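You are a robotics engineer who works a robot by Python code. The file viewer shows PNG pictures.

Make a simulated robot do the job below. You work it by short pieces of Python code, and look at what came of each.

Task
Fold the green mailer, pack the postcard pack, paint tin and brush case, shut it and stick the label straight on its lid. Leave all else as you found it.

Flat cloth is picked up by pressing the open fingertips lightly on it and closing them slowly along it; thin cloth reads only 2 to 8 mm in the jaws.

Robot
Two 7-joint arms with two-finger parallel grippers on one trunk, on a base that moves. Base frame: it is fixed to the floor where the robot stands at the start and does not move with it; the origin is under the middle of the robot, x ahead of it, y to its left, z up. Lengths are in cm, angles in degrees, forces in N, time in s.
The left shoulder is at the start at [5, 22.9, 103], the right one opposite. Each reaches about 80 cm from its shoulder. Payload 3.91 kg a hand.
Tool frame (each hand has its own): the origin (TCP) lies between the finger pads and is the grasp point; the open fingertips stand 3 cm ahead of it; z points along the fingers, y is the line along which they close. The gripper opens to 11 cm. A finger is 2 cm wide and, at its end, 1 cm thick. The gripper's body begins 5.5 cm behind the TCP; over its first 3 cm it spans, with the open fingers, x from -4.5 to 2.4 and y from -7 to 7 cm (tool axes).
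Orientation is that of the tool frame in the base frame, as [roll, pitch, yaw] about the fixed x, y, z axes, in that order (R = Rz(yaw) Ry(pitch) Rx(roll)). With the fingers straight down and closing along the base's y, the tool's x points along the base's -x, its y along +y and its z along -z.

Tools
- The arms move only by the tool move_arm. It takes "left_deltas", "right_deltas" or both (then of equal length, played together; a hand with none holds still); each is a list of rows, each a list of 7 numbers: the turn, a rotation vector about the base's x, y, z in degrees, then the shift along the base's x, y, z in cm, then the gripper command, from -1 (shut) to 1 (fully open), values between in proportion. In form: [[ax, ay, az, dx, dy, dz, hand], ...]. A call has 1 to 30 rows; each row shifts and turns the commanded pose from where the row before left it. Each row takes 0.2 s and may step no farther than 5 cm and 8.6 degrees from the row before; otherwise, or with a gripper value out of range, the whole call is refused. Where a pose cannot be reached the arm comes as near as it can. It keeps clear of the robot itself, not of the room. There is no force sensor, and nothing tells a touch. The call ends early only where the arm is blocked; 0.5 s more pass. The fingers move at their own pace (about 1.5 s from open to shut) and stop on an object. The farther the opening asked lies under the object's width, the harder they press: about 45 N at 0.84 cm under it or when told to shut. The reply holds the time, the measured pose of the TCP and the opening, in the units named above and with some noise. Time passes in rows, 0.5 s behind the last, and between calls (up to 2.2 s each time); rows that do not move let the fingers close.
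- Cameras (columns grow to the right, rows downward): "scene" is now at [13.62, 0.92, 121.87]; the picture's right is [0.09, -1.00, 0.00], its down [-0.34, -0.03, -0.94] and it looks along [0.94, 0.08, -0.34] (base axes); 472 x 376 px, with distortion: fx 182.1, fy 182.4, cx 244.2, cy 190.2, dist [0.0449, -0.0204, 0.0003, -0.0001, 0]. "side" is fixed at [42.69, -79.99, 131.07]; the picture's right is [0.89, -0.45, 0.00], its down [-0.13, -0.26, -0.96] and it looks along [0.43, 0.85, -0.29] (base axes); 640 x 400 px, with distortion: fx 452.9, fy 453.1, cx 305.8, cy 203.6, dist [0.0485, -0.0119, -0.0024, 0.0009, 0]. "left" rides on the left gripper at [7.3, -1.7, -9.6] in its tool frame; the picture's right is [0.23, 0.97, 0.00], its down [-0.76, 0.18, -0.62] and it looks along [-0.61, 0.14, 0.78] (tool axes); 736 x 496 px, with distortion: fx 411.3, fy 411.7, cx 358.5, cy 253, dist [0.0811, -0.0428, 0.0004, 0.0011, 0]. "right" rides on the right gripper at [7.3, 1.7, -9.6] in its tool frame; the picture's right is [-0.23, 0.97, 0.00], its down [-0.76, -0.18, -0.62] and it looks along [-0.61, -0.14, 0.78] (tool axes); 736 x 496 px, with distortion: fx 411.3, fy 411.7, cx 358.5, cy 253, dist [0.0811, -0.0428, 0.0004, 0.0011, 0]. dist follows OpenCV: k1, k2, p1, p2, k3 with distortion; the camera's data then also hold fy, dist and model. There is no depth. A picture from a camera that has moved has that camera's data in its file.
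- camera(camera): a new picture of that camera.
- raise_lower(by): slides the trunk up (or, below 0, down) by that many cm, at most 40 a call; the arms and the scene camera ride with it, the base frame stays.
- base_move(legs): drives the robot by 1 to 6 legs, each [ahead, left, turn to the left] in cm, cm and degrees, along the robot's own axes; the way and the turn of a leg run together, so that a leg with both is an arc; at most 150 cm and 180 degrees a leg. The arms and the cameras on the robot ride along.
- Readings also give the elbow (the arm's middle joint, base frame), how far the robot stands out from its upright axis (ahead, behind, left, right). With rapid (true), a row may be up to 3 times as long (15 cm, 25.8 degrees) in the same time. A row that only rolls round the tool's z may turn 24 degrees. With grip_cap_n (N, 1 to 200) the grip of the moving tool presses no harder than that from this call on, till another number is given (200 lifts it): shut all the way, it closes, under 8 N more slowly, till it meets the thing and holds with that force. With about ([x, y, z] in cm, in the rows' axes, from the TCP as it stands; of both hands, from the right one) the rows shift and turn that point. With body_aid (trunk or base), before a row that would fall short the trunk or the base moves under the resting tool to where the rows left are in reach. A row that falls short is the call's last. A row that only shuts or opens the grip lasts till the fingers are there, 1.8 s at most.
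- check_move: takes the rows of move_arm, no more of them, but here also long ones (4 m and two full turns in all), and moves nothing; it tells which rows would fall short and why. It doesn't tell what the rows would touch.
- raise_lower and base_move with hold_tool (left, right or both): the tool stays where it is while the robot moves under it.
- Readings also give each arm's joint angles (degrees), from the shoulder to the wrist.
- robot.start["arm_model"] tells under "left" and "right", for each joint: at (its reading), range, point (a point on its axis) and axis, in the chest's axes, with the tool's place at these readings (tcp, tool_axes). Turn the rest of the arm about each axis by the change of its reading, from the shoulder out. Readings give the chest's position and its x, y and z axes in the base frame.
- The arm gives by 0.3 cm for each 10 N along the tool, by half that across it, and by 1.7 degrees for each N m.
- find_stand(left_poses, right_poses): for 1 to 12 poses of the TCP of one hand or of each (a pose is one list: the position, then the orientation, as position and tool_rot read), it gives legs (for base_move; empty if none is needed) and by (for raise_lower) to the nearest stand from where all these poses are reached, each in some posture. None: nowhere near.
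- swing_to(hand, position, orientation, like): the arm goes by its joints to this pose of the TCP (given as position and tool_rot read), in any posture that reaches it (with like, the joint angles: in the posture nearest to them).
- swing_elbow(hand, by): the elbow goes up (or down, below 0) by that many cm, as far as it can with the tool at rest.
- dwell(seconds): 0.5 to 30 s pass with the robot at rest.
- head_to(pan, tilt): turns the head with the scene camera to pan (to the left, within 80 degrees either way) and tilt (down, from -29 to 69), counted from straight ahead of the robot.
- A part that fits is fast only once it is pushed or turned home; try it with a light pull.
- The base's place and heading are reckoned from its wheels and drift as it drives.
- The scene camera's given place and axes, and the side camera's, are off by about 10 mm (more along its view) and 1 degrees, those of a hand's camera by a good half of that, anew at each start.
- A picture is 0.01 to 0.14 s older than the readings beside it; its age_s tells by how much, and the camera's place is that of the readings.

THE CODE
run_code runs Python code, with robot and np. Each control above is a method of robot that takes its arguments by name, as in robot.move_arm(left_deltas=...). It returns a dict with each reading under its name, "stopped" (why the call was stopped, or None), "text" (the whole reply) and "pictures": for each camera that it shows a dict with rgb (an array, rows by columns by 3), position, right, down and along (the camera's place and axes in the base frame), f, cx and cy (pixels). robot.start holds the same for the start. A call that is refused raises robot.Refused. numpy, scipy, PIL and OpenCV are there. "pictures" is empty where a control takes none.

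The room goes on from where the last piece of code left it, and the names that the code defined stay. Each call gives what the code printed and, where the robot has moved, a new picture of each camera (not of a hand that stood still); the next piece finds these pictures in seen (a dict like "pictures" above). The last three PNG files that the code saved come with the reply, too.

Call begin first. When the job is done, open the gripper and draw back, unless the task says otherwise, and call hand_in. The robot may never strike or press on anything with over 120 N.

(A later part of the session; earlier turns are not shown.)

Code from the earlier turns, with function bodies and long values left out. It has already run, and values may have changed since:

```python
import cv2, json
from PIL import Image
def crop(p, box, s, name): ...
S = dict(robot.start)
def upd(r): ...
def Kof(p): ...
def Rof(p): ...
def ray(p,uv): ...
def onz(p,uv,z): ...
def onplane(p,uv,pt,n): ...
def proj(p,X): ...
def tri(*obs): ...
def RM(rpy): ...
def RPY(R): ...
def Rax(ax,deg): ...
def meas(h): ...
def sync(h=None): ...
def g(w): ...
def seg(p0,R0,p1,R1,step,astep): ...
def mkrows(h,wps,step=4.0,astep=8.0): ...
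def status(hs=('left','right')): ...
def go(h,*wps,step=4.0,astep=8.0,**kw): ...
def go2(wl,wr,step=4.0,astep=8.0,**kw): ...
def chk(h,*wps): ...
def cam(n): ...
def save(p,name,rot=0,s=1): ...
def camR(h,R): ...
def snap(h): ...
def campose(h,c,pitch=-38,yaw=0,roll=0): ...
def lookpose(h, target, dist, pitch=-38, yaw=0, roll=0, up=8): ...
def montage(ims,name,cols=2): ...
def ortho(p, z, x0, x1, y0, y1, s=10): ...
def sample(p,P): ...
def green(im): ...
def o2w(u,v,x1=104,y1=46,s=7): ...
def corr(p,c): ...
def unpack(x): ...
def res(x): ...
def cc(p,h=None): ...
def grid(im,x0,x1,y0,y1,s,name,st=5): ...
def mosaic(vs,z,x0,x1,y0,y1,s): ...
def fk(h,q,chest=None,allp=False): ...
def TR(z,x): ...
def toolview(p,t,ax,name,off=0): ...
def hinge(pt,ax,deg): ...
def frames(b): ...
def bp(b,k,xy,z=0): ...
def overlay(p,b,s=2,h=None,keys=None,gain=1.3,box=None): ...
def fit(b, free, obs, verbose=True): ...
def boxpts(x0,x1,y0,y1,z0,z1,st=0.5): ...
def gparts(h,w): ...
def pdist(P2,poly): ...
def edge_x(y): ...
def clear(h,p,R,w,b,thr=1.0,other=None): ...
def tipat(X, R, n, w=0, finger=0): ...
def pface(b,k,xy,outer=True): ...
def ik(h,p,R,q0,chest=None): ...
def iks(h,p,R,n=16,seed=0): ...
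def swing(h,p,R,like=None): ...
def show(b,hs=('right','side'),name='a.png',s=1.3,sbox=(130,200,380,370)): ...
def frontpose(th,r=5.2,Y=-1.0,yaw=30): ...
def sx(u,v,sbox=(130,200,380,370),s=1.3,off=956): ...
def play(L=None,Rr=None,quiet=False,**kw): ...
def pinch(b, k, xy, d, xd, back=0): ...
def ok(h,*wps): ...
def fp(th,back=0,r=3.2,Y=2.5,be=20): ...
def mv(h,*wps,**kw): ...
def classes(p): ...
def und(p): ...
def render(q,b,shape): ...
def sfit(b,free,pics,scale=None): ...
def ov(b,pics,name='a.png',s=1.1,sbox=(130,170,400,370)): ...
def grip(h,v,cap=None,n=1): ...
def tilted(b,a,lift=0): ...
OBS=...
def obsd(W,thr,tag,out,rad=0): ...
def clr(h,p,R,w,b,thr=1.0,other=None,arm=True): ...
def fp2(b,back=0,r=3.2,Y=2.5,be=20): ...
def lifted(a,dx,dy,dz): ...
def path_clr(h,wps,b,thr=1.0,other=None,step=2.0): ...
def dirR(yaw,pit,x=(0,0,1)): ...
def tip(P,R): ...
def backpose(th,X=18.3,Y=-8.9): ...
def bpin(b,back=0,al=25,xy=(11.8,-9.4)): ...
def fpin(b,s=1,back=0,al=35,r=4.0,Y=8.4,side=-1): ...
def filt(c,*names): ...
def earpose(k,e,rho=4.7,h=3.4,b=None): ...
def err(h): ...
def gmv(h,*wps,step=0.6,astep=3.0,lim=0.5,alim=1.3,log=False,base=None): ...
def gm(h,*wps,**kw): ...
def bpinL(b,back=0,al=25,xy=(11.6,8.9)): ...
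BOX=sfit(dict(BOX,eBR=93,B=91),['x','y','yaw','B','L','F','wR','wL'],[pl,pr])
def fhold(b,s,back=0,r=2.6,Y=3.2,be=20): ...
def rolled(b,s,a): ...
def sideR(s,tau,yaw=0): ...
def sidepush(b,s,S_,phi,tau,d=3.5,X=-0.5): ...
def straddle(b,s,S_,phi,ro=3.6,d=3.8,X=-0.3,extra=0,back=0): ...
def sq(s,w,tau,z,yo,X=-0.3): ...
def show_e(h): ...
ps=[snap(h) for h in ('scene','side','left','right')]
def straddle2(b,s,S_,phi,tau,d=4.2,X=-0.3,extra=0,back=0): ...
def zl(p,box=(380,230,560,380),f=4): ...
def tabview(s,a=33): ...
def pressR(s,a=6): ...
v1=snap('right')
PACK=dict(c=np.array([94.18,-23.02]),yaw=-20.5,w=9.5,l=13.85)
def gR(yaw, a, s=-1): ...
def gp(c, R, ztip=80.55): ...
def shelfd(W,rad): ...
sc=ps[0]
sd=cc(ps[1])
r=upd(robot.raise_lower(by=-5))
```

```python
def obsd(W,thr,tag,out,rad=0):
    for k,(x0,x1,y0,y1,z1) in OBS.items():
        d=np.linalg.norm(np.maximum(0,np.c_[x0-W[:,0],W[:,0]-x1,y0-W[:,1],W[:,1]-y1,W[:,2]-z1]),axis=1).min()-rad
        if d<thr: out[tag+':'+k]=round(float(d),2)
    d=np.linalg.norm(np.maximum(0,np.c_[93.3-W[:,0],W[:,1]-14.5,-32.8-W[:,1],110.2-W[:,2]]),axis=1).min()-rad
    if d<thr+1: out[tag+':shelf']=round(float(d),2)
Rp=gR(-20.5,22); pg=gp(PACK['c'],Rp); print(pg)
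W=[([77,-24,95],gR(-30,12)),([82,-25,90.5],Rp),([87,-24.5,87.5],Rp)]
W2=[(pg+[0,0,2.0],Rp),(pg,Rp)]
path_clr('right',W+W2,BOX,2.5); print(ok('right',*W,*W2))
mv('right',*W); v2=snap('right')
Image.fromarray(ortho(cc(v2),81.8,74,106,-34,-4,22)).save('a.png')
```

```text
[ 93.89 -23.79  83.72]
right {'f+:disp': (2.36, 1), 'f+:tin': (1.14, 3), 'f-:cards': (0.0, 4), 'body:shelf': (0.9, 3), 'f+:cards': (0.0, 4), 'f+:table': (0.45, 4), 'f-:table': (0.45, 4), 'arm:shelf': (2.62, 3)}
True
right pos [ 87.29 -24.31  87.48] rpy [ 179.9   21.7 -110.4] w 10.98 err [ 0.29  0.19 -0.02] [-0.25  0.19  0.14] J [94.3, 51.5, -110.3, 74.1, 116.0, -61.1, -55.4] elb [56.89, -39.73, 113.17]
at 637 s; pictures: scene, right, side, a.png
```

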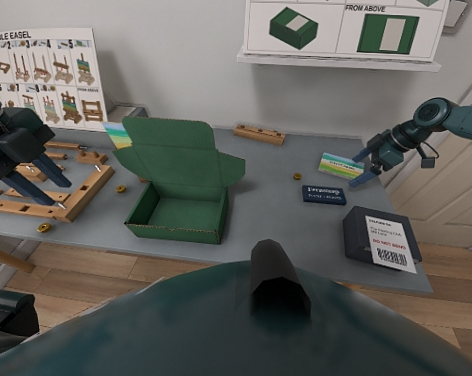

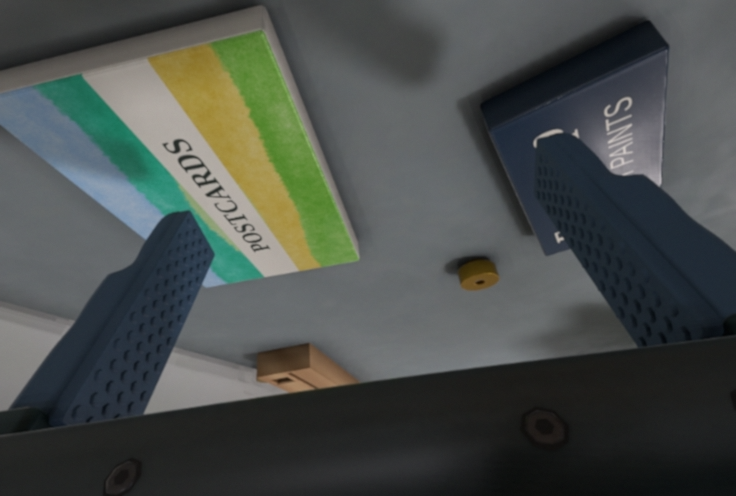

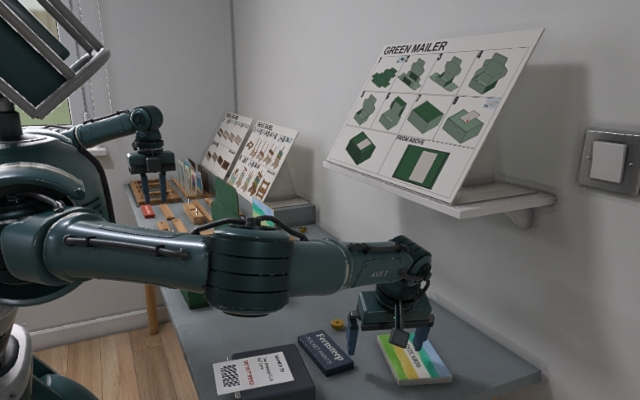

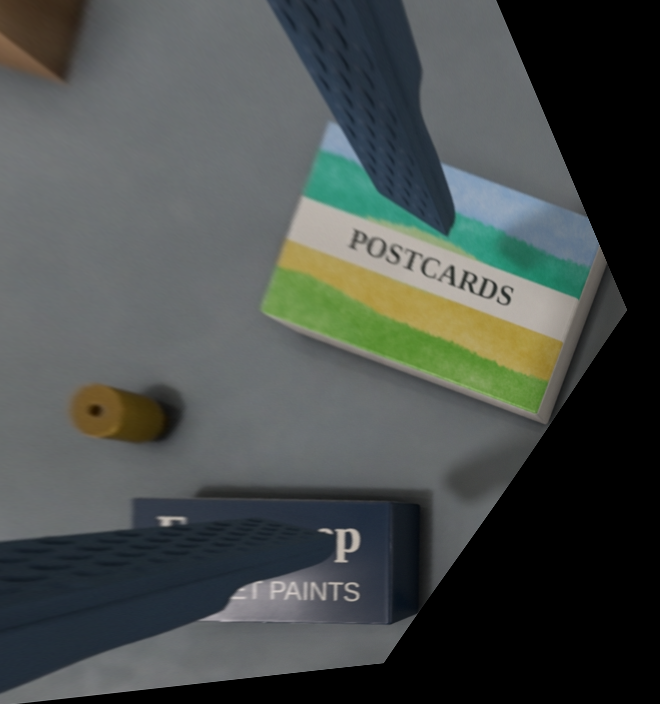

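```python
from scipy.optimize import least_squares
def corner(o,sx,sy,top=True):
    R=Rax('z',o[2]); return np.array([o[0],o[1],0])+R@[sx*o[3]/2,sy*o[4]/2,0]+[0,0,o[5] if top else o[6]]
def fitobj(o0,obs,drift=None):
    # obs: (pic,(sx,sy,top),uv,old) ; old pictures get a common xy drift
    def res(x):
        r=[]
        for p,cn,uv,old in obs:
            P=corner(x[:7],*cn)+(np.r_[x[7:9],0] if old else 0); r+=list(proj(p,P)[0]-np.array(uv))
        return np.r_[r,x[7:9]*2,(x[6]-80.1)*3]
    so=least_squares(res,np.r_[o0,0,0]); print(np.round(so.x,2),'rms',np.sqrt((so.fun**2).mean()).round(2)); return so.x[:7]
a,b_=cc(v1),cc(v2)
Image.fromarray(np.concatenate([grid(v2['rgb'],50) if False else v2['rgb'],v1['rgb']],1)).save('a.png')
obs=[(b_,(-1,-1,1),(264,29),0),(b_,(-1,1,1),(358,260),0),(b_,(1,1,1),(203,287),0),(b_,(-1,-1,0),(264,5),0),
     (a,(-1,-1,1),(219,274),1),(a,(-1,1,1),(392,292),1),(a,(1,1,1),(375,363),1),(a,(1,-1,1),(225,351),1),(a,(-1,1,0),(393,280),1)]
po=fitobj([94.2,-23,-20.5,9.5,13.85,81.5,80.1],obs)
obs=[(b_,(1,-1,1),(489,131),0),(b_,(-1,-1,1),(668,45),0),(b_,(1,1,1),(546,254),0),(b_,(1,-1,0),(480,104),0),(b_,(-1,-1,0),(647,19),0),
     (a,(1,-1,1),(239,228),1),(a,(1,1,1),(408,201),1),(a,(-1,1,1),(398,119),1),(a,(-1,-1,1),(207,155),1)]
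to=fitobj([81,-18.4,-1.6,5.65,12.1,82.2,80.1],obs)
```

```text
[ 94.41 -23.28 -20.74   9.65  14.08  81.24  80.     0.31   0.06] rms 0.58
[ 80.38 -15.04  -1.01   5.5   11.95  81.88  80.47   0.59  -3.31] rms 2.04
at 637 s; pictures: a.png
```

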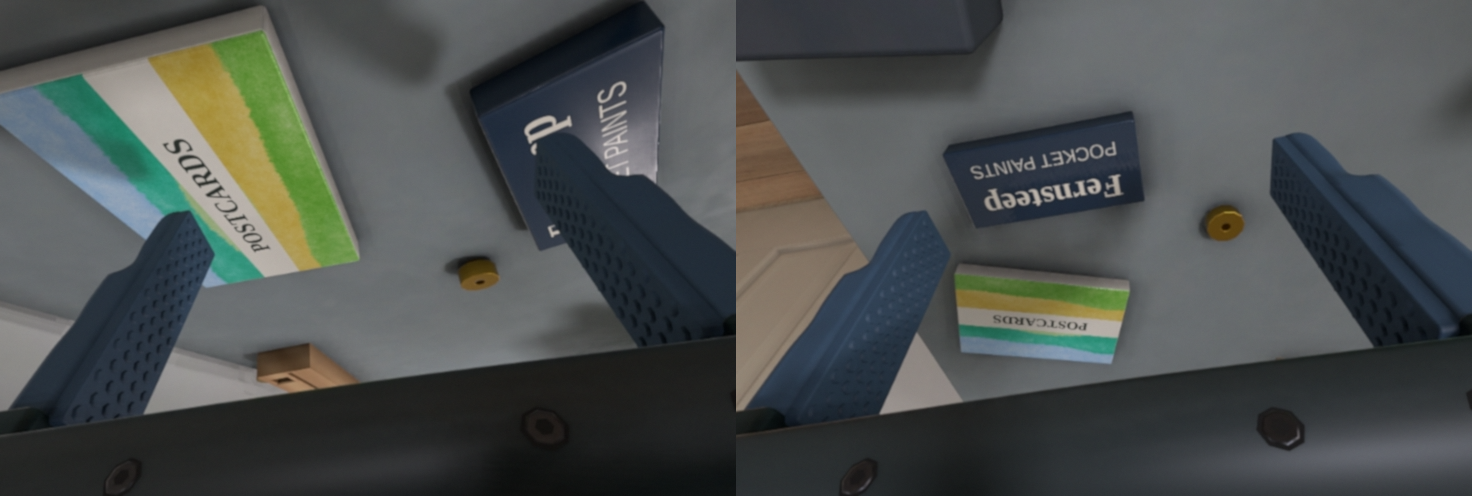

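```python
status(['right'])
p,R=meas('right'); G=gparts('right',11); print({k:np.round((P@R.T+p)[np.argmin((P@R.T+p)[:,2])],1) for k,P in G.items()})
a1=snap('right'); upd(robot.dwell(seconds=2)); a2=snap('right'); s2=snap('side')
Image.fromarray(np.concatenate([ortho(cc(x),82,74,106,-34,-4,18) for x in (v2,a1,a2)],1)).save('a.png')
Image.fromarray(np.concatenate([cv2.resize(x['rgb'][280:400,270:470],None,fx=4,fy=4,interpolation=cv2.INTER_CUBIC) for x in (ps[1],s2)],1)).save('b.png')
```

```text
right pos [ 87.29 -24.31  87.48] rpy [ 179.9   21.7 -110.4] w 10.98 err [ 0.29  0.19 -0.02] [-0.25  0.19  0.14] J [94.3, 51.5, -110.3, 74.1, 116.0, -61.1, -55.4] elb [56.89, -39.73, 113.17]
{'f+': array([ 82.2, -22.3,  84.3]), 'f-': array([ 93.5, -26.5,  84.3]), 'body': array([ 92.4, -30.7,  91.7]), 'cam': array([ 83.4, -35.8,  92.8])}
at 639 s; pictures: scene, side, a.png, b.png
```

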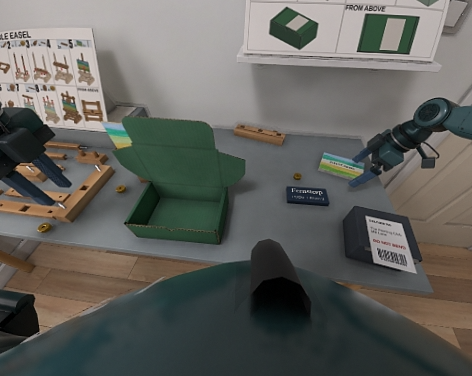

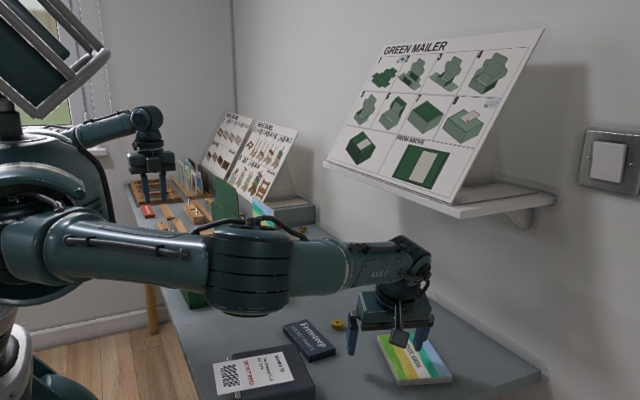

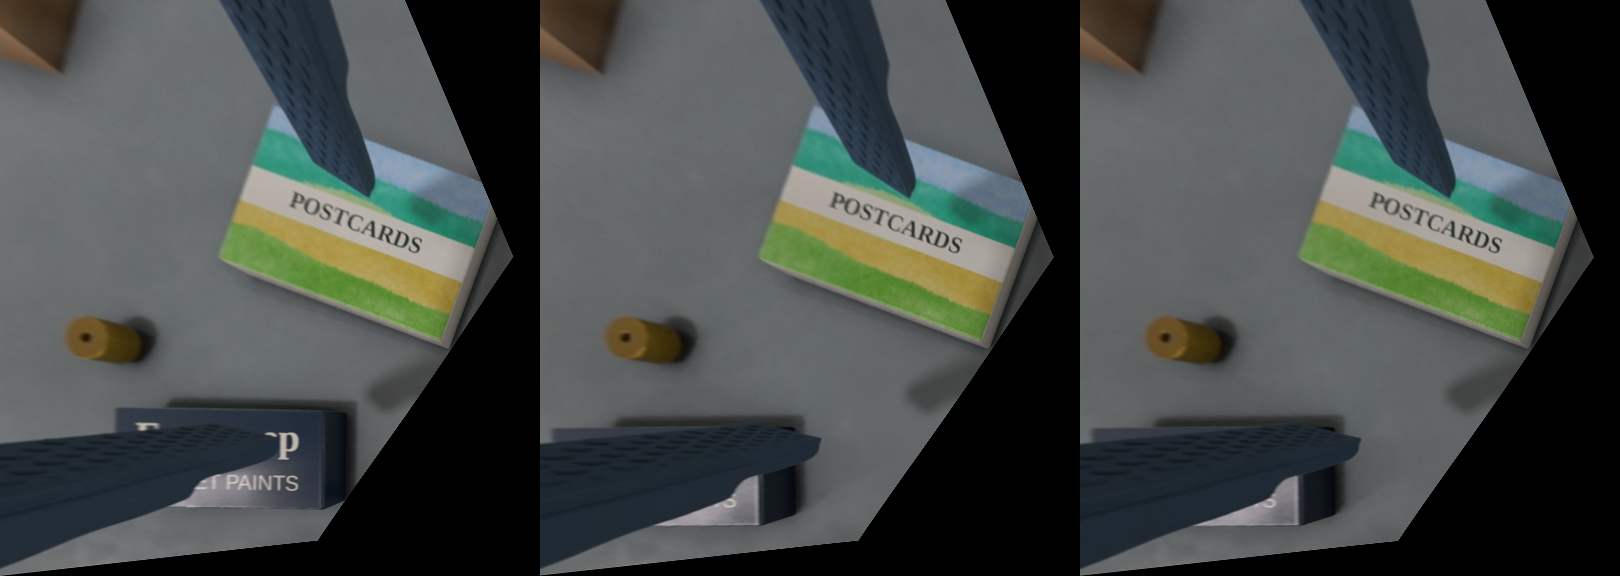

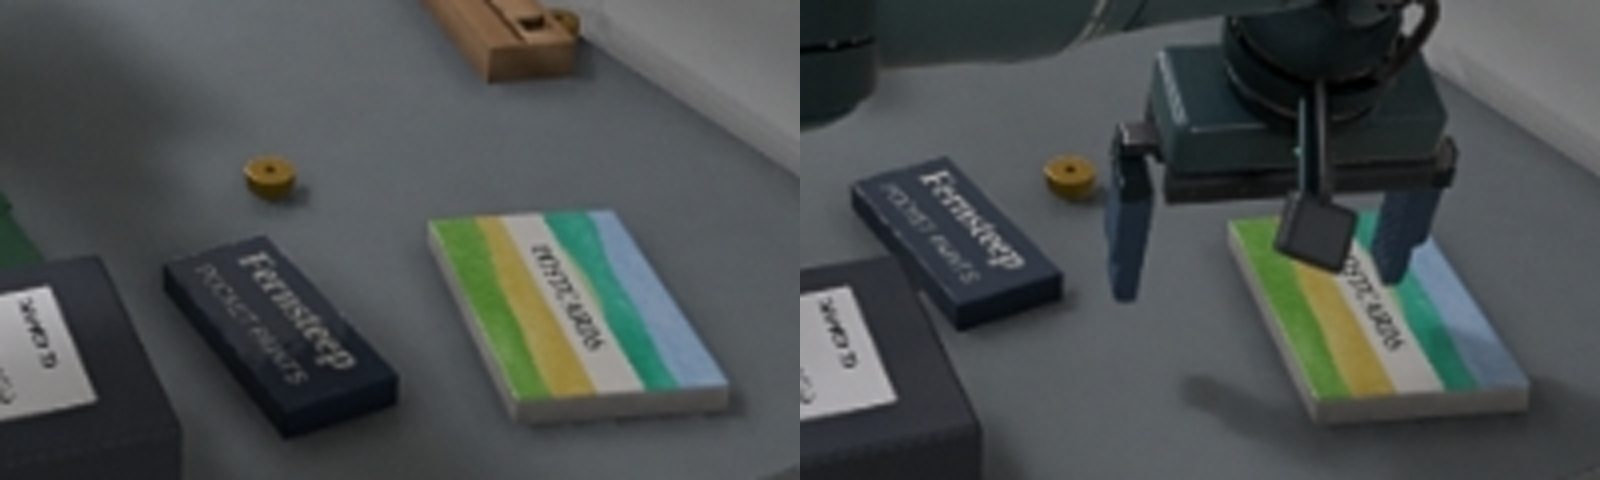

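```python
OBS['tin']=(76,83,-16,-3,82.2)
PACK.update(c=np.array([94.41,-23.28]),yaw=-20.7,w=9.65,l=14.08)
Rp=gR(-20.7,22); pg=gp(PACK['c'],Rp,80.3); print(pg)
mv('right',([90,-24.2,85.6],Rp),(pg+[0,0,1.7],Rp),step=2)
v3=snap('right'); s3=snap('side')
def drawobj(p,o,s=1.0):
    q=cc(p); im=cv2.resize(p['rgb'],None,fx=s,fy=s).copy()
    for top in(1,0):
        P=np.array([corner(o,*c,top) for c in((-1,-1),(-1,1),(1,1),(1,-1),(-1,-1))])
        P=np.concatenate([np.linspace(P[i],P[i+1],8) for i in range(4)])
        cv2.polylines(im,[(proj(q,P)*s).round().astype(np.int32)],False,(255,0,0) if top else (0,255,255),1)
    return im
p,R=meas('right'); print('pack centre in tool',R.T@(np.r_[PACK['c'],80.7]-p))
Image.fromarray(drawobj(v3,po,1.6)).save('a.png')
```

```text
[ 94.12 -24.05  83.47]
right pos [ 94.35 -24.01  85.15] rpy [-179.9   22.  -110.7] w 10.98 err [ 0.23  0.04 -0.02] [-0.03 -0.09 -0.04] J [85.6, 35.2, -104.6, 44.0, 120.9, -65.9, -68.1] elb [62.48, -32.86, 109.76]
pack centre in tool [1.01 0.21 4.39]
at 641 s; pictures: scene, right, side, a.png
```

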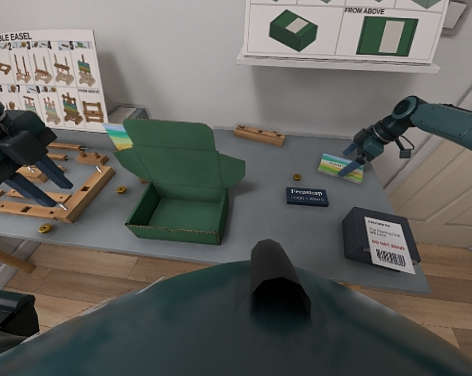

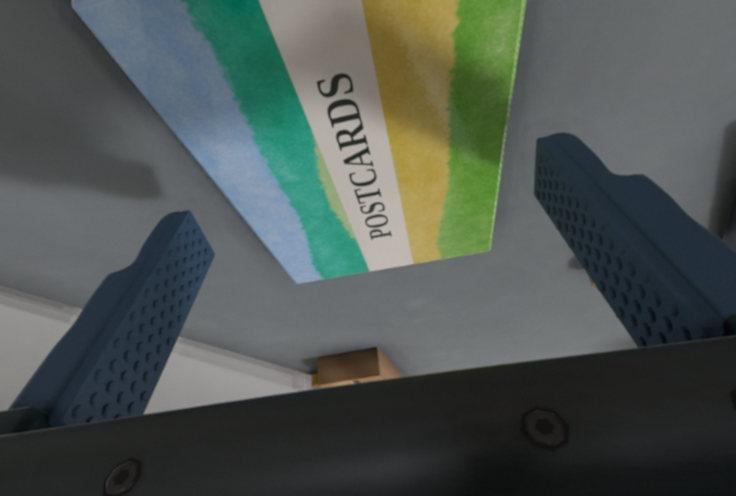

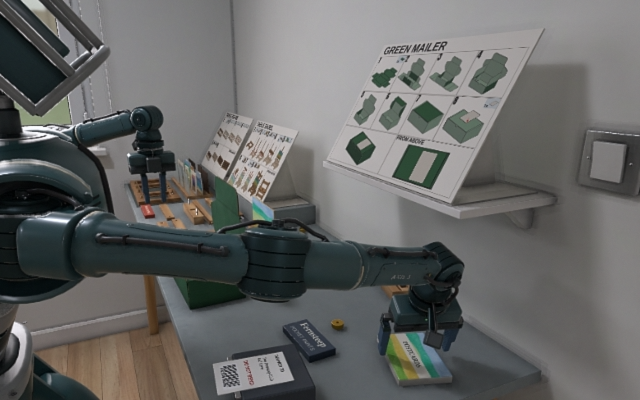

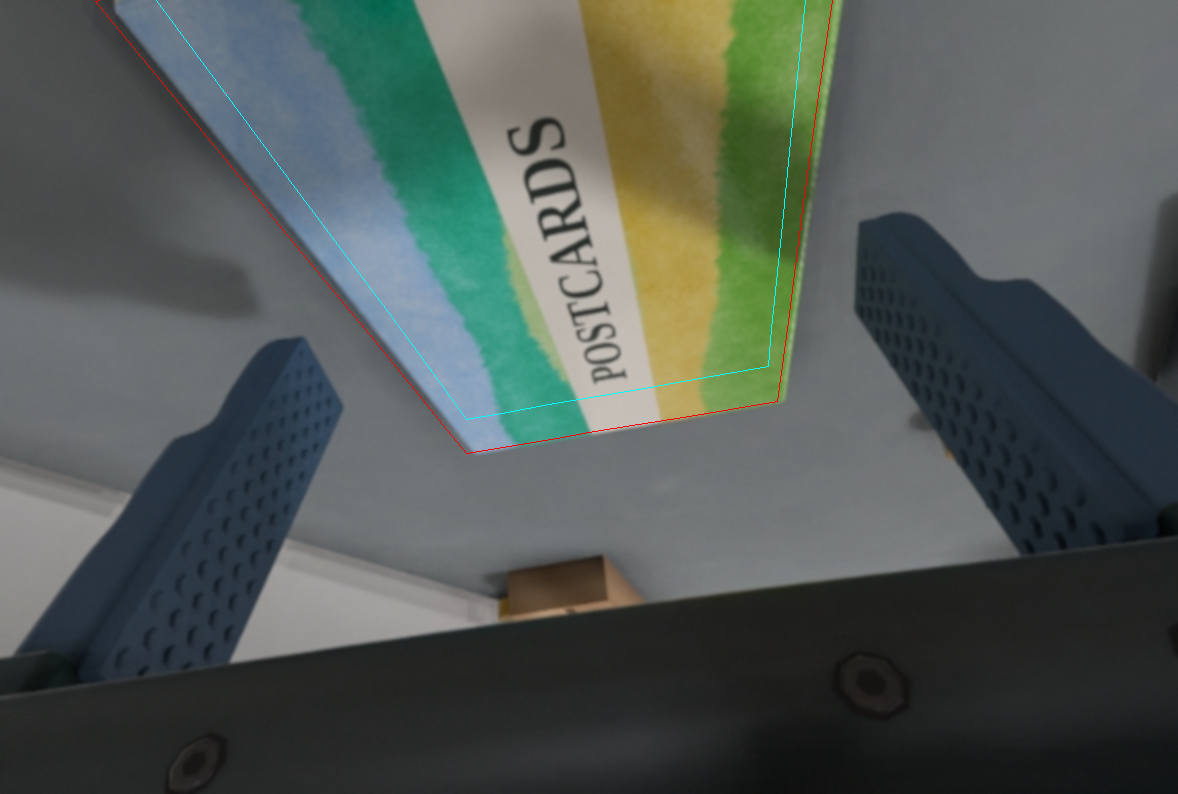

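```python
pg=pg+Rp[:,1]*0.35
go('right',(pg+[0,0,1.5],Rp))
gm('right',(pg,Rp),step=.4,lim=.55)
status(['right']); v4=snap('right')
grip('right',-1,cap=25); status(['right'])
Image.fromarray(v4['rgb']).save('a.png')
```

```text
right pos [ 93.97 -23.98  84.95] rpy [-179.9   22.  -110.7] w 10.98 err [ 0.18 -0.05 -0.02] [-0.03 -0.09 -0.04] J [85.7, 36.2, -104.7, 45.9, 120.5, -65.2, -67.3] elb [62.5, -33.24, 109.9]
guarded ok, max dev [0.23 0.14]
right pos [ 94.01 -23.87  83.48] rpy [-179.9   22.  -110.6] w 10.98 err [0.22 0.06 0.01] [-0.03 -0.09  0.06] J [83.7, 35.5, -104.1, 44.7, 120.3, -64.1, -68.3] elb [62.29, -32.9, 108.84]
right width 9.54
right pos [ 94.01 -23.86  83.48] rpy [-179.8   22.  -110.6] w 9.54 err [0.22 0.07 0.01] [-0.07 -0.17  0.03] J [83.7, 35.5, -104.1, 44.7, 120.3, -64.1, -68.3] elb [62.29, -32.9, 108.84]
at 645 s; pictures: scene, right, side, a.png
```

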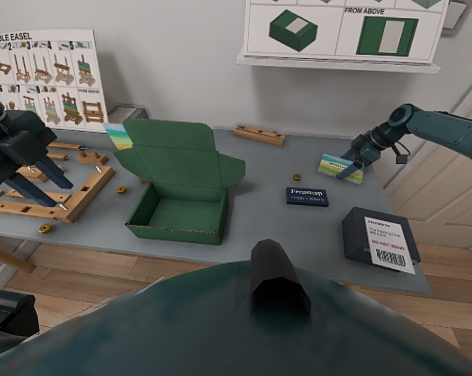

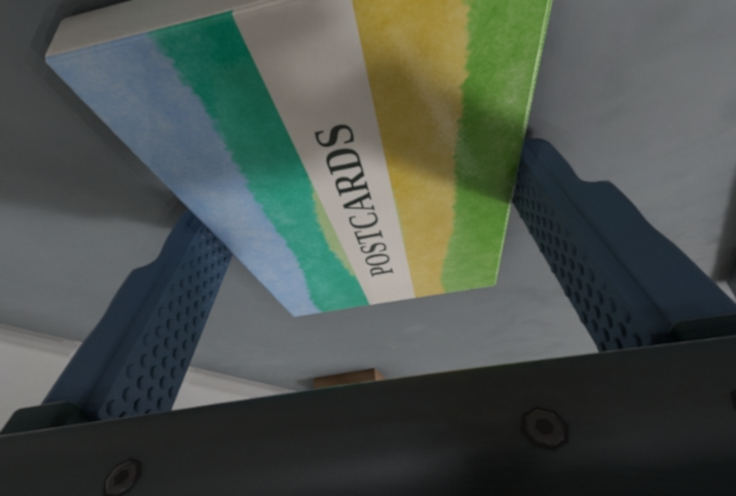

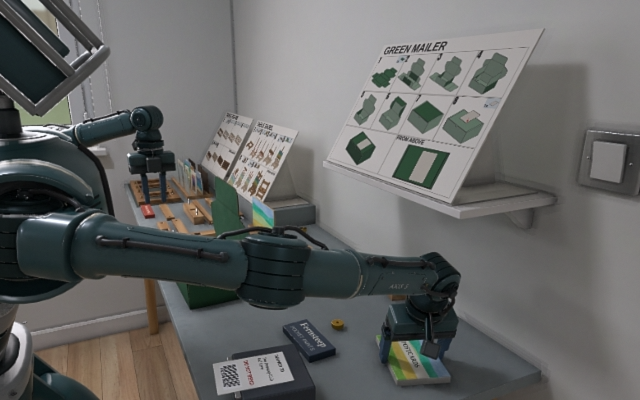

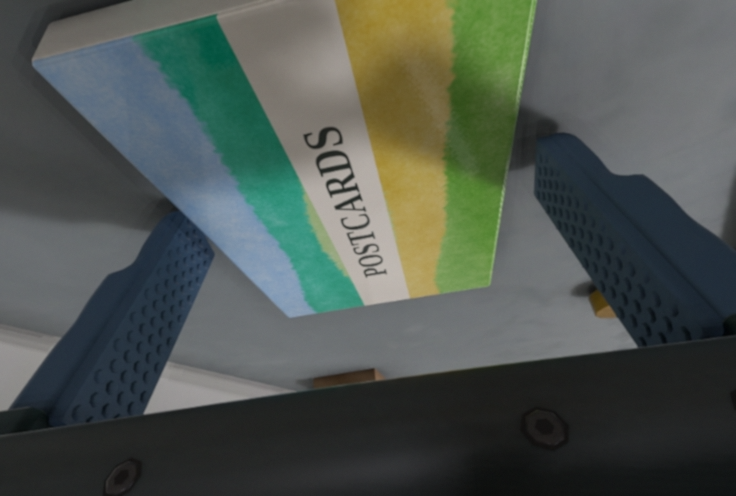

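```python
HELD=dict(off=meas('right')[1].T@(np.r_[PACK['c']+Rp[:2,1]*.35,80.62]-meas('right')[0]))
print(HELD)
go('right',(pg+[0,0,.8],Rp),step=.8,grip_cap_n=30); a=snap('right')
mv('right',(pg+[-2,0,2],Rp),(pg+[-5,0,3.0],Rp),step=1.5); b_=snap('right')
Image.fromarray(np.concatenate([a['rgb'],b_['rgb']],1)).save('a.png')
```

```text
{'off': array([0.44, 0.19, 2.91])}
right pos [ 94.02 -23.92  84.27] rpy [-179.7   21.9 -110.6] w 9.53 err [ 0.23  0.01 -0.  ] [-0.19 -0.23 -0.01] J [85.1, 35.8, -104.8, 45.3, 120.7, -64.7, -67.8] elb [62.33, -33.06, 109.71]
right pos [ 88.99 -23.75  86.4 ] rpy [-179.8   22.  -110.5] w 9.53 err [ 0.2   0.18 -0.07] [-0.07 -0.17  0.13] J [91.8, 47.8, -109.6, 68.6, 117.1, -60.1, -57.4] elb [58.71, -38.46, 112.67]
at 647 s; pictures: scene, right, side, a.png
```

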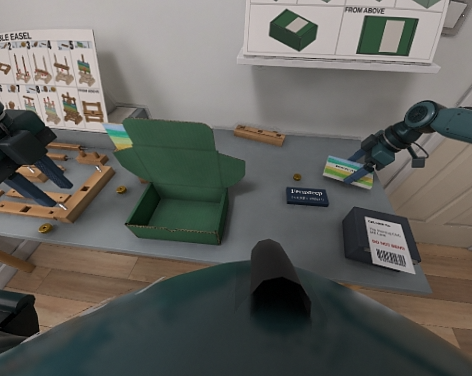

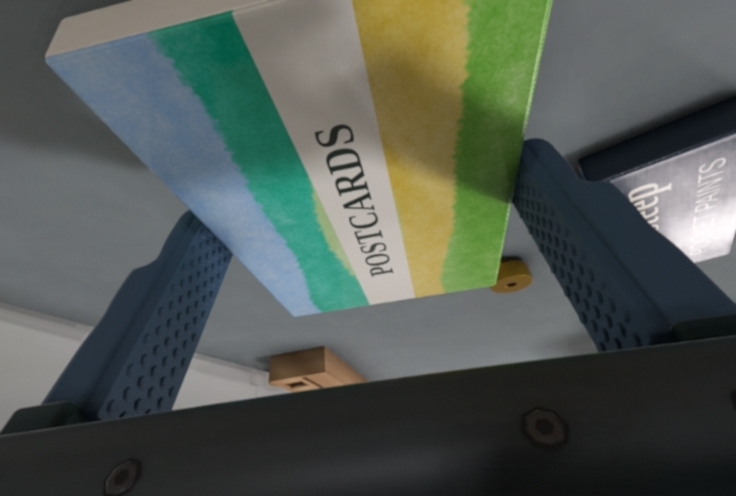

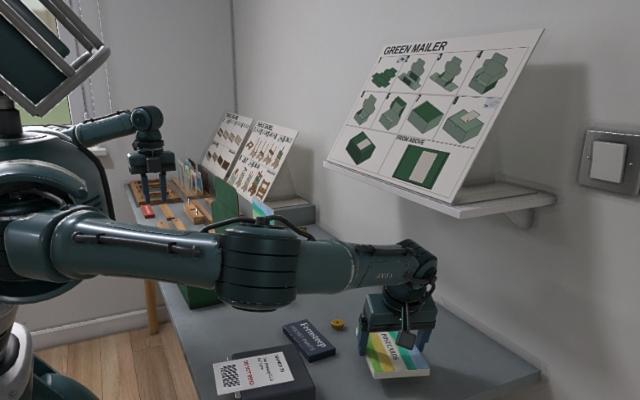

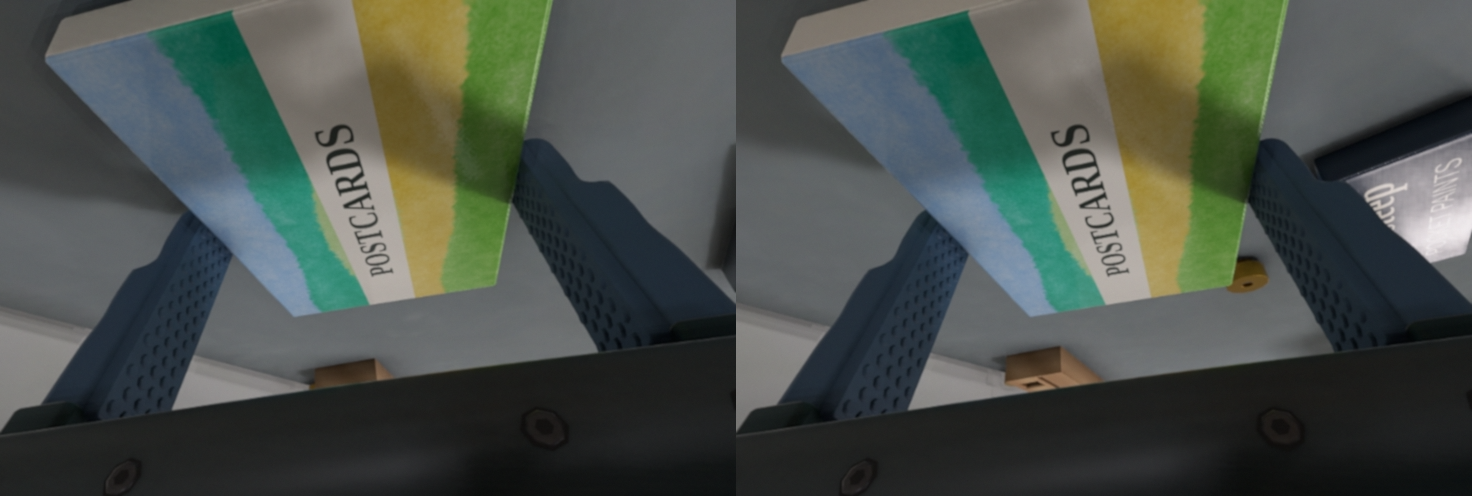

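```python
R0=gR(0,22)
W=[([84,-22,88.5],Rp),([78,-14,92],gR(-10,22)),([68,-3,93],R0),([66,8,93],R0)]
path_clr('right',W,BOX,2); mv('right',*W,step=3)
Wl=[([64,43,99],pressR(1,8),g(11))]; path_clr('left',Wl,BOX,2); mv('left',*Wl)
pl=snap('left'); pr=snap('right'); sd=snap('side')
b=sfit(BOX,['x','y','yaw','L'],[pl,sd]); ov(b,[pl,pr])
```

```text
right {}
right pos [66.03  8.14 93.04] rpy [-179.8   21.9  -89.8] w 9.53 err [0.03 0.14 0.04] [-0.1  -0.19  0.13] J [105.9, 24.5, -109.1, 118.3, 96.8, -50.6, 0.7] elb [64.47, -27.59, 119.59]
left {}
left pos [64.06 42.81 99.08] rpy [-180.     7.9   89.9] w 11.01 err [ 0.06 -0.19  0.08] [ 0.1 -0.  -0.1] J [93.7, 89.0, -82.4, 122.1, 102.9, -95.2, -55.9] elb [38.47, 59.99, 112.97]
{'x': 68.7, 'y': 25.73, 'yaw': -0.22, 'L': 1.44} cost 8.4
at 652 s; pictures: scene, right, left, side, a.png
```

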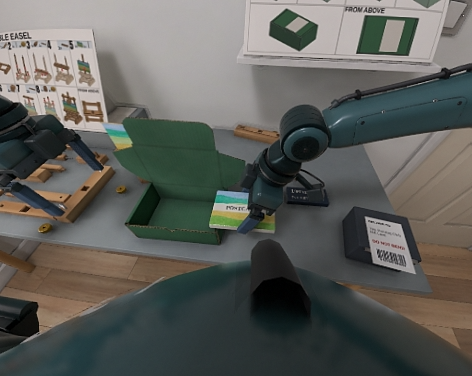

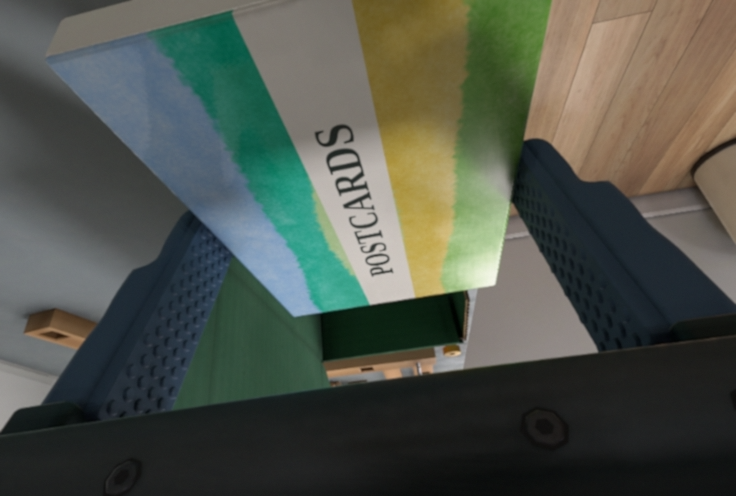

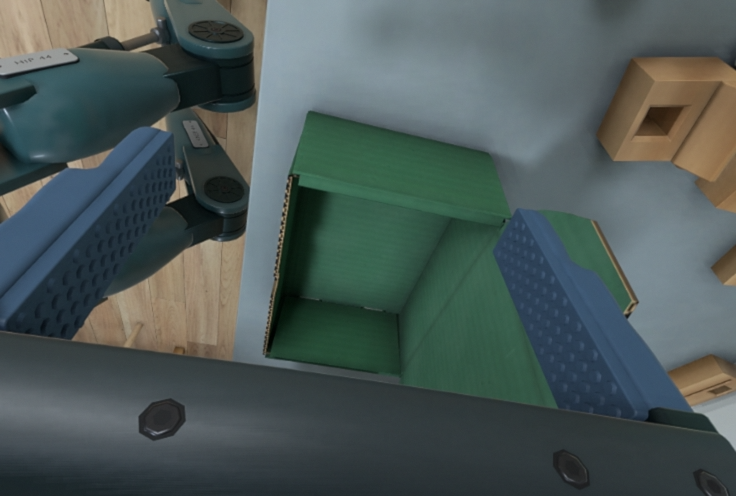

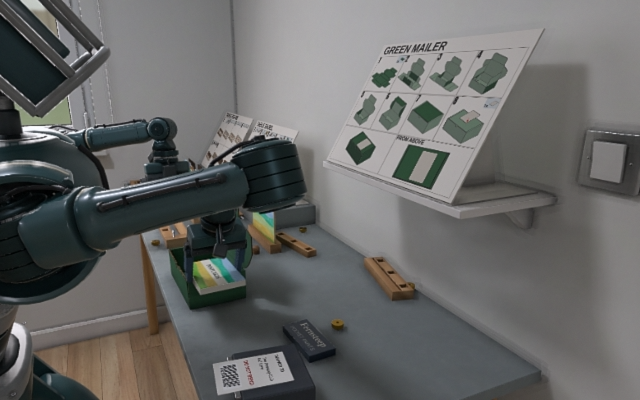

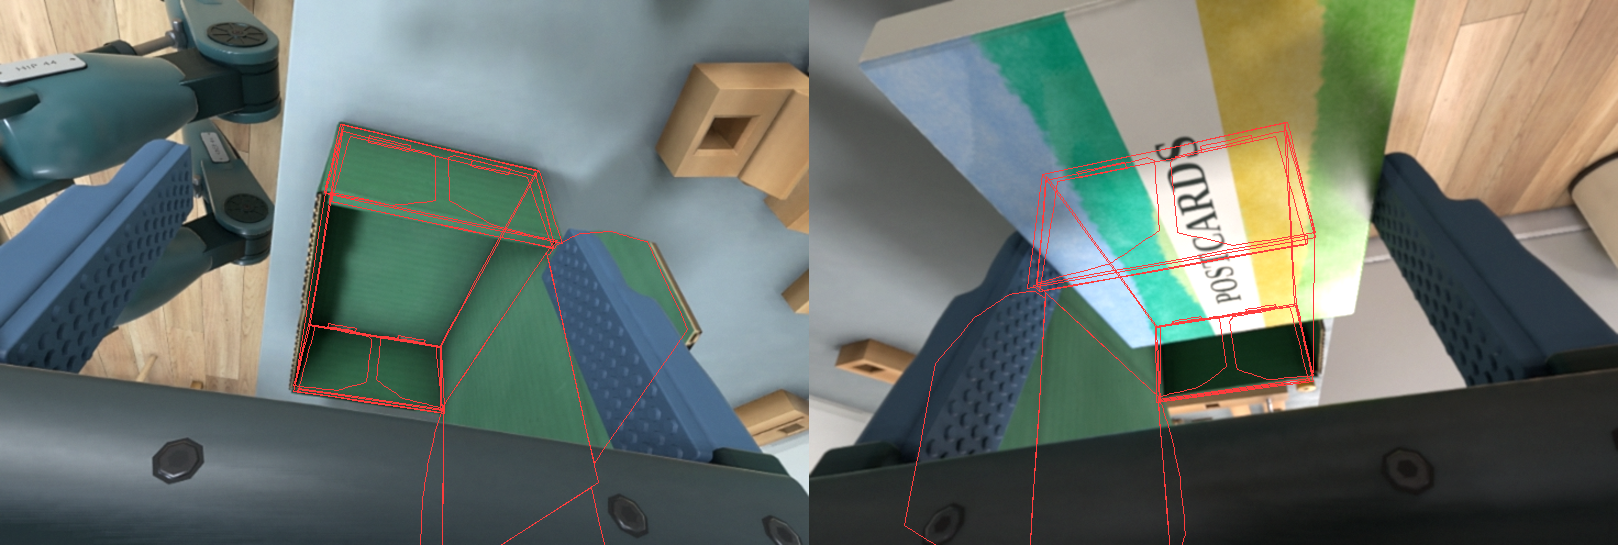

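```python
BOX.update(b); BOX['F']=87
R0=gR(-0.2,22); pc=np.array([68.35,25.05,83.75])
W=[([66.5,17,92.5],R0),([66.8,25.05,92],R0),(pc+[-.2,0,7.6],R0)]
path_clr('right',W,BOX,1.0,other=(*meas('left'),11)); mv('right',*W[:2],step=3); gm('right',W[2],step=.8)
status()
pl=snap('left'); pr=snap('right'); ov(BOX,[pl,pr])
```

```text
right {'hands': (13.7, 1), 'body:L': (0.61, 2), 'body:T': (0.52, 2)}
right pos [67.   25.35 91.71] rpy [-179.9   21.9  -89.8] w 9.53 err [ 0.2   0.3  -0.29] [-0.1  -0.09  0.36] J [100.0, -6.8, -104.6, 88.4, 99.4, -52.9, 3.2] elb [66.14, -10.76, 116.82]
guarded ok, max dev [0.33 0.4 ]
left pos [64.07 42.8  99.08] rpy [-180.     7.9   89.9] w 11.01 err [ 0.07 -0.2   0.08] [ 0.1 -0.  -0.1] J [93.8, 88.9, -82.2, 122.0, 103.0, -95.5, -55.8] elb [38.37, 60.06, 112.2]
right pos [68.43 25.14 91.21] rpy [-179.7   22.   -89.8] w 9.53 err [ 0.28  0.09 -0.14] [ 0.   -0.28  0.29] J [98.6, -6.6, -104.7, 86.0, 99.7, -53.2, 0.4] elb [66.74, -10.96, 116.23]
at 655 s; pictures: scene, right, side, a.png
```

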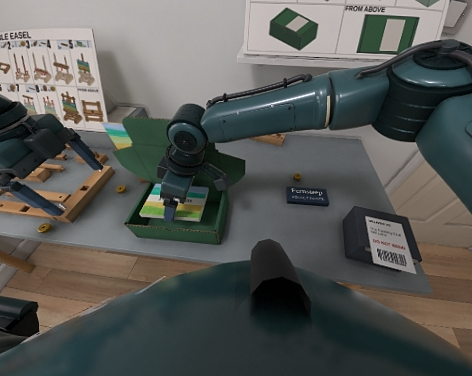

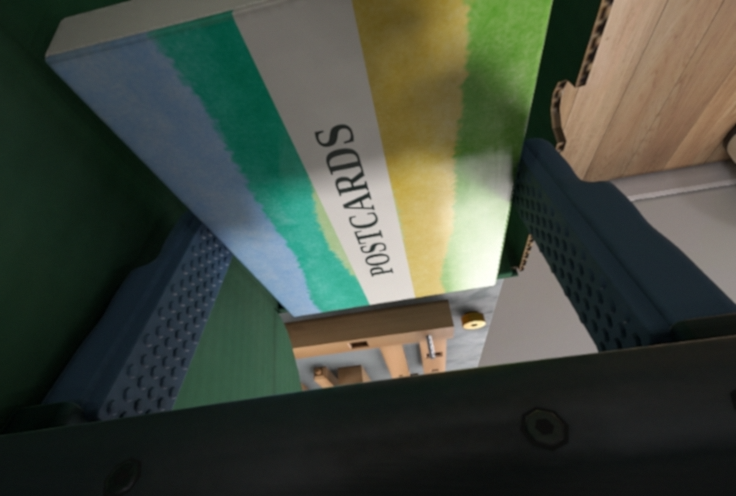

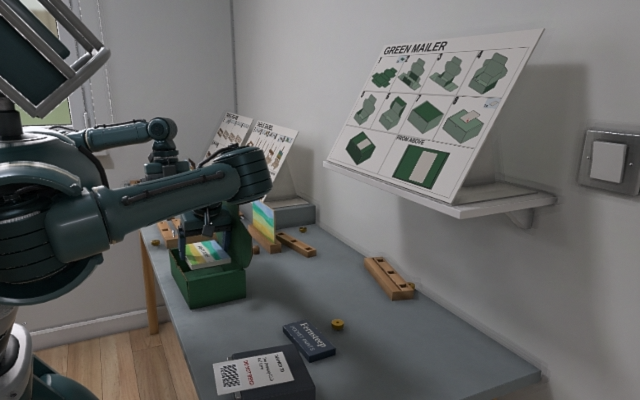

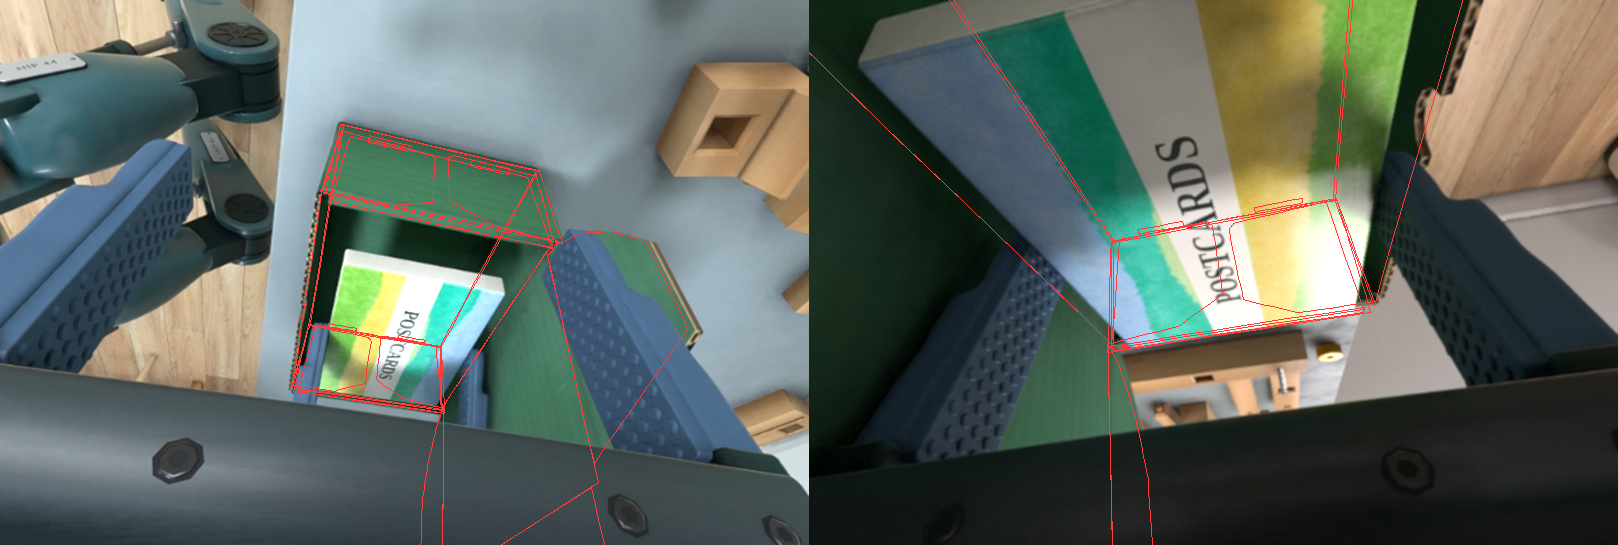

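```python
pc=np.array([68.15,25.05,83.75])
gm('right',(pc+[0,0,3.5],R0),step=.6,lim=.55); a=snap('left')
gm('right',(pc+[0,0,.6],R0),step=.5,lim=.55)
for dz in (.35,.15,0,-.15,-.3):
    go('right',(pc+[0,0,dz],R0))
    if err('right')[0][2]>.2: break
pl=snap('left'); pr=snap('right'); ov(BOX,[a,pl])
```

```text
guarded ok, max dev [0.25 0.48]
guarded ok, max dev [0.28 0.39]
right pos [68.17 25.19 84.06] rpy [-179.8   21.9  -89.8] w 9.53 err [ 0.02  0.14 -0.04] [-0.1  -0.19  0.33] J [91.5, -8.5, -111.3, 83.0, 93.8, -46.9, 0.8] elb [66.86, -10.21, 112.45]
right pos [68.31 25.08 83.9 ] rpy [-179.7   22.   -89.8] w 9.53 err [0.16 0.03 0.  ] [ 0.   -0.28  0.29] J [91.3, -8.6, -111.4, 82.9, 93.7, -46.8, 0.8] elb [66.59, -9.92, 112.32]
right pos [68.27 25.11 83.64] rpy [-179.7   22.   -89.8] w 9.53 err [ 0.12  0.06 -0.11] [ 0.   -0.28  0.29] J [91.1, -8.7, -111.5, 82.7, 93.5, -46.6, 0.8] elb [66.46, -10.1, 111.71]
right pos [68.26 25.1  83.64] rpy [-179.6   22.   -89.8] w 9.53 err [0.11 0.05 0.04] [ 0.   -0.37  0.25] J [91.1, -8.6, -111.6, 82.7, 93.4, -46.6, 0.8] elb [66.59, -9.98, 112.18]
right pos [68.26 25.08 83.63] rpy [-179.6   22.   -89.7] w 9.53 err [0.11 0.03 0.18] [ 0.   -0.37  0.35] J [91.0, -8.7, -111.5, 82.6, 93.4, -46.7, 0.7] elb [66.59, -10.03, 112.19]
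at 666 s; pictures: scene, right, side, a.png
```

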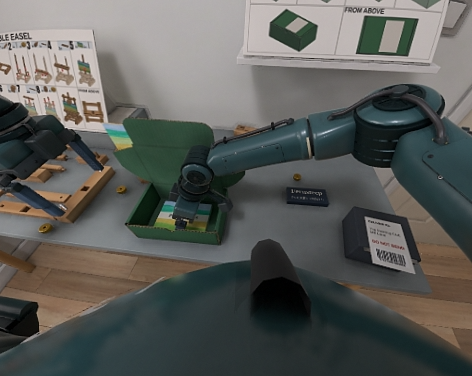

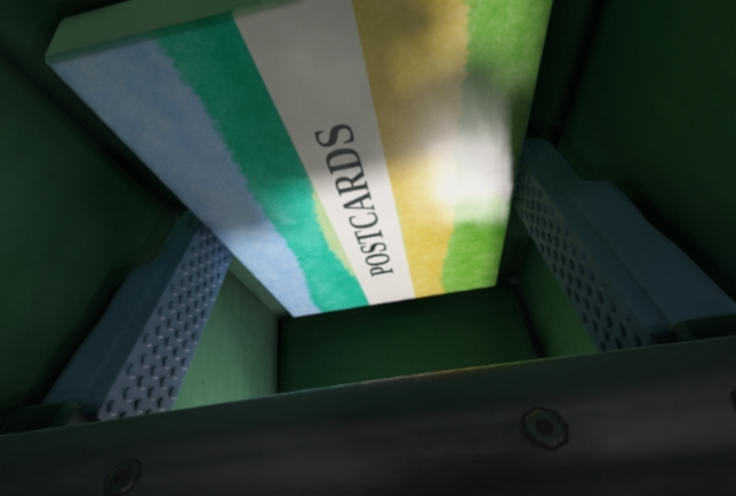

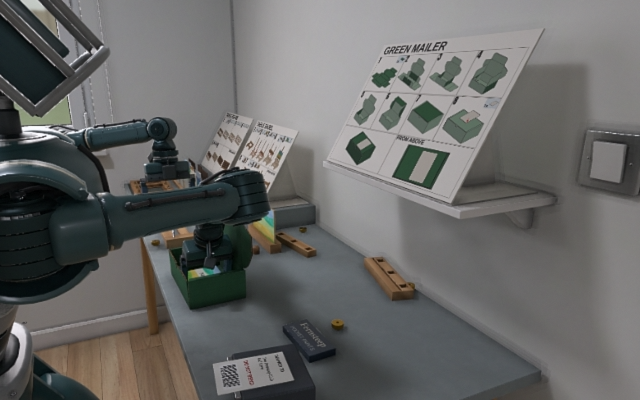

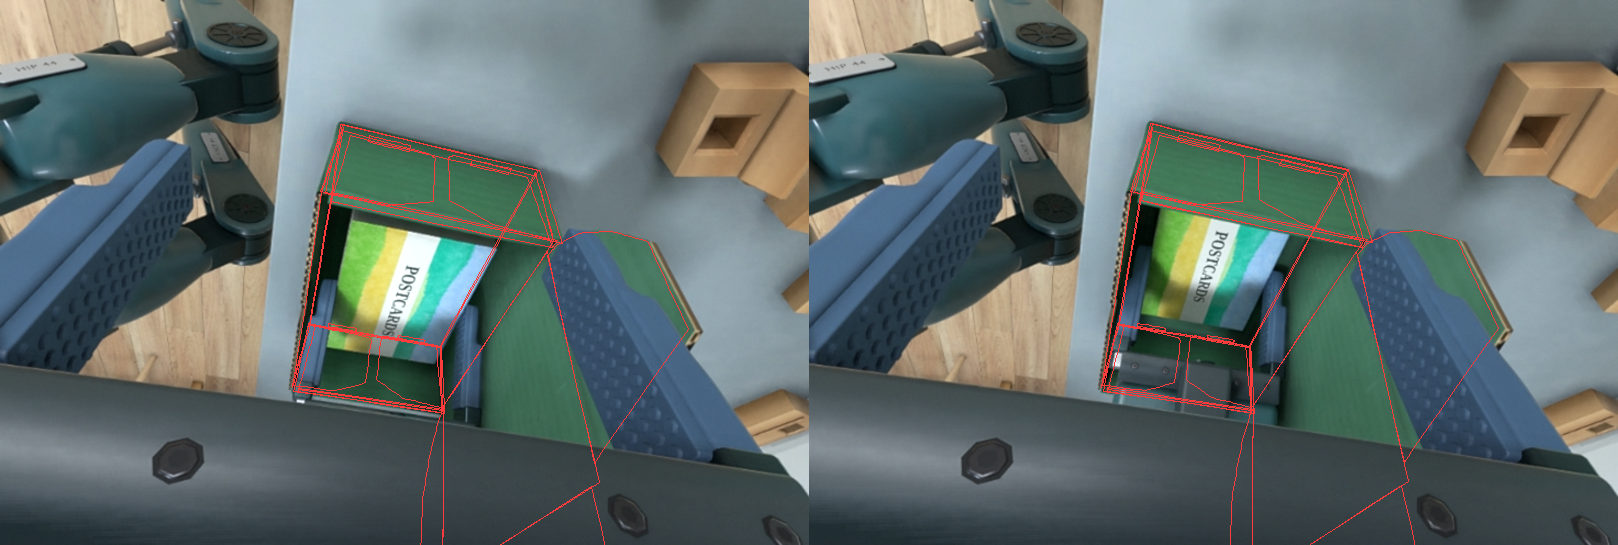

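```python
go('right',(pc+[0,0,-.1],R0))
grip('right',g(10.0),n=2)
gm('right',(pc+[0,0,2],R0),step=.5,lim=.55); a=snap('left')
gm('right',(pc+[-.15,0,7.8],R0),step=.9,lim=.55)
mv('right',([66,23,93],R0),([65,10,96],R0,g(8.5)))
pl=snap('left'); pr=snap('right'); sd=snap('side')
b=sfit(BOX,['x','y','yaw','L'],[pl,pr,sd]); ov(b,[pl,pr])
```

```text
right pos [68.26 25.08 83.64] rpy [-179.6   22.   -89.7] w 9.53 err [ 0.11  0.03 -0.01] [ 0.   -0.37  0.35] J [91.0, -8.6, -111.5, 82.7, 93.4, -46.7, 0.8] elb [66.59, -10.03, 112.19]
right width 10.04
guarded ok, max dev [0.24 0.33]
guarded ok, max dev [0.24 0.33]
right pos [65.03 10.22 95.9 ] rpy [179.9  22.2 -90. ] w 8.54 err [ 0.03  0.22 -0.1 ] [0.2  0.09 0.24] J [107.4, 21.7, -105.0, 117.7, 99.4, -53.3, 3.5] elb [64.76, -25.72, 120.49]
{'x': 68.63, 'y': 25.45, 'yaw': -0.86, 'L': -2.11} cost 24.3
at 675 s; pictures: scene, right, side, a.png
```

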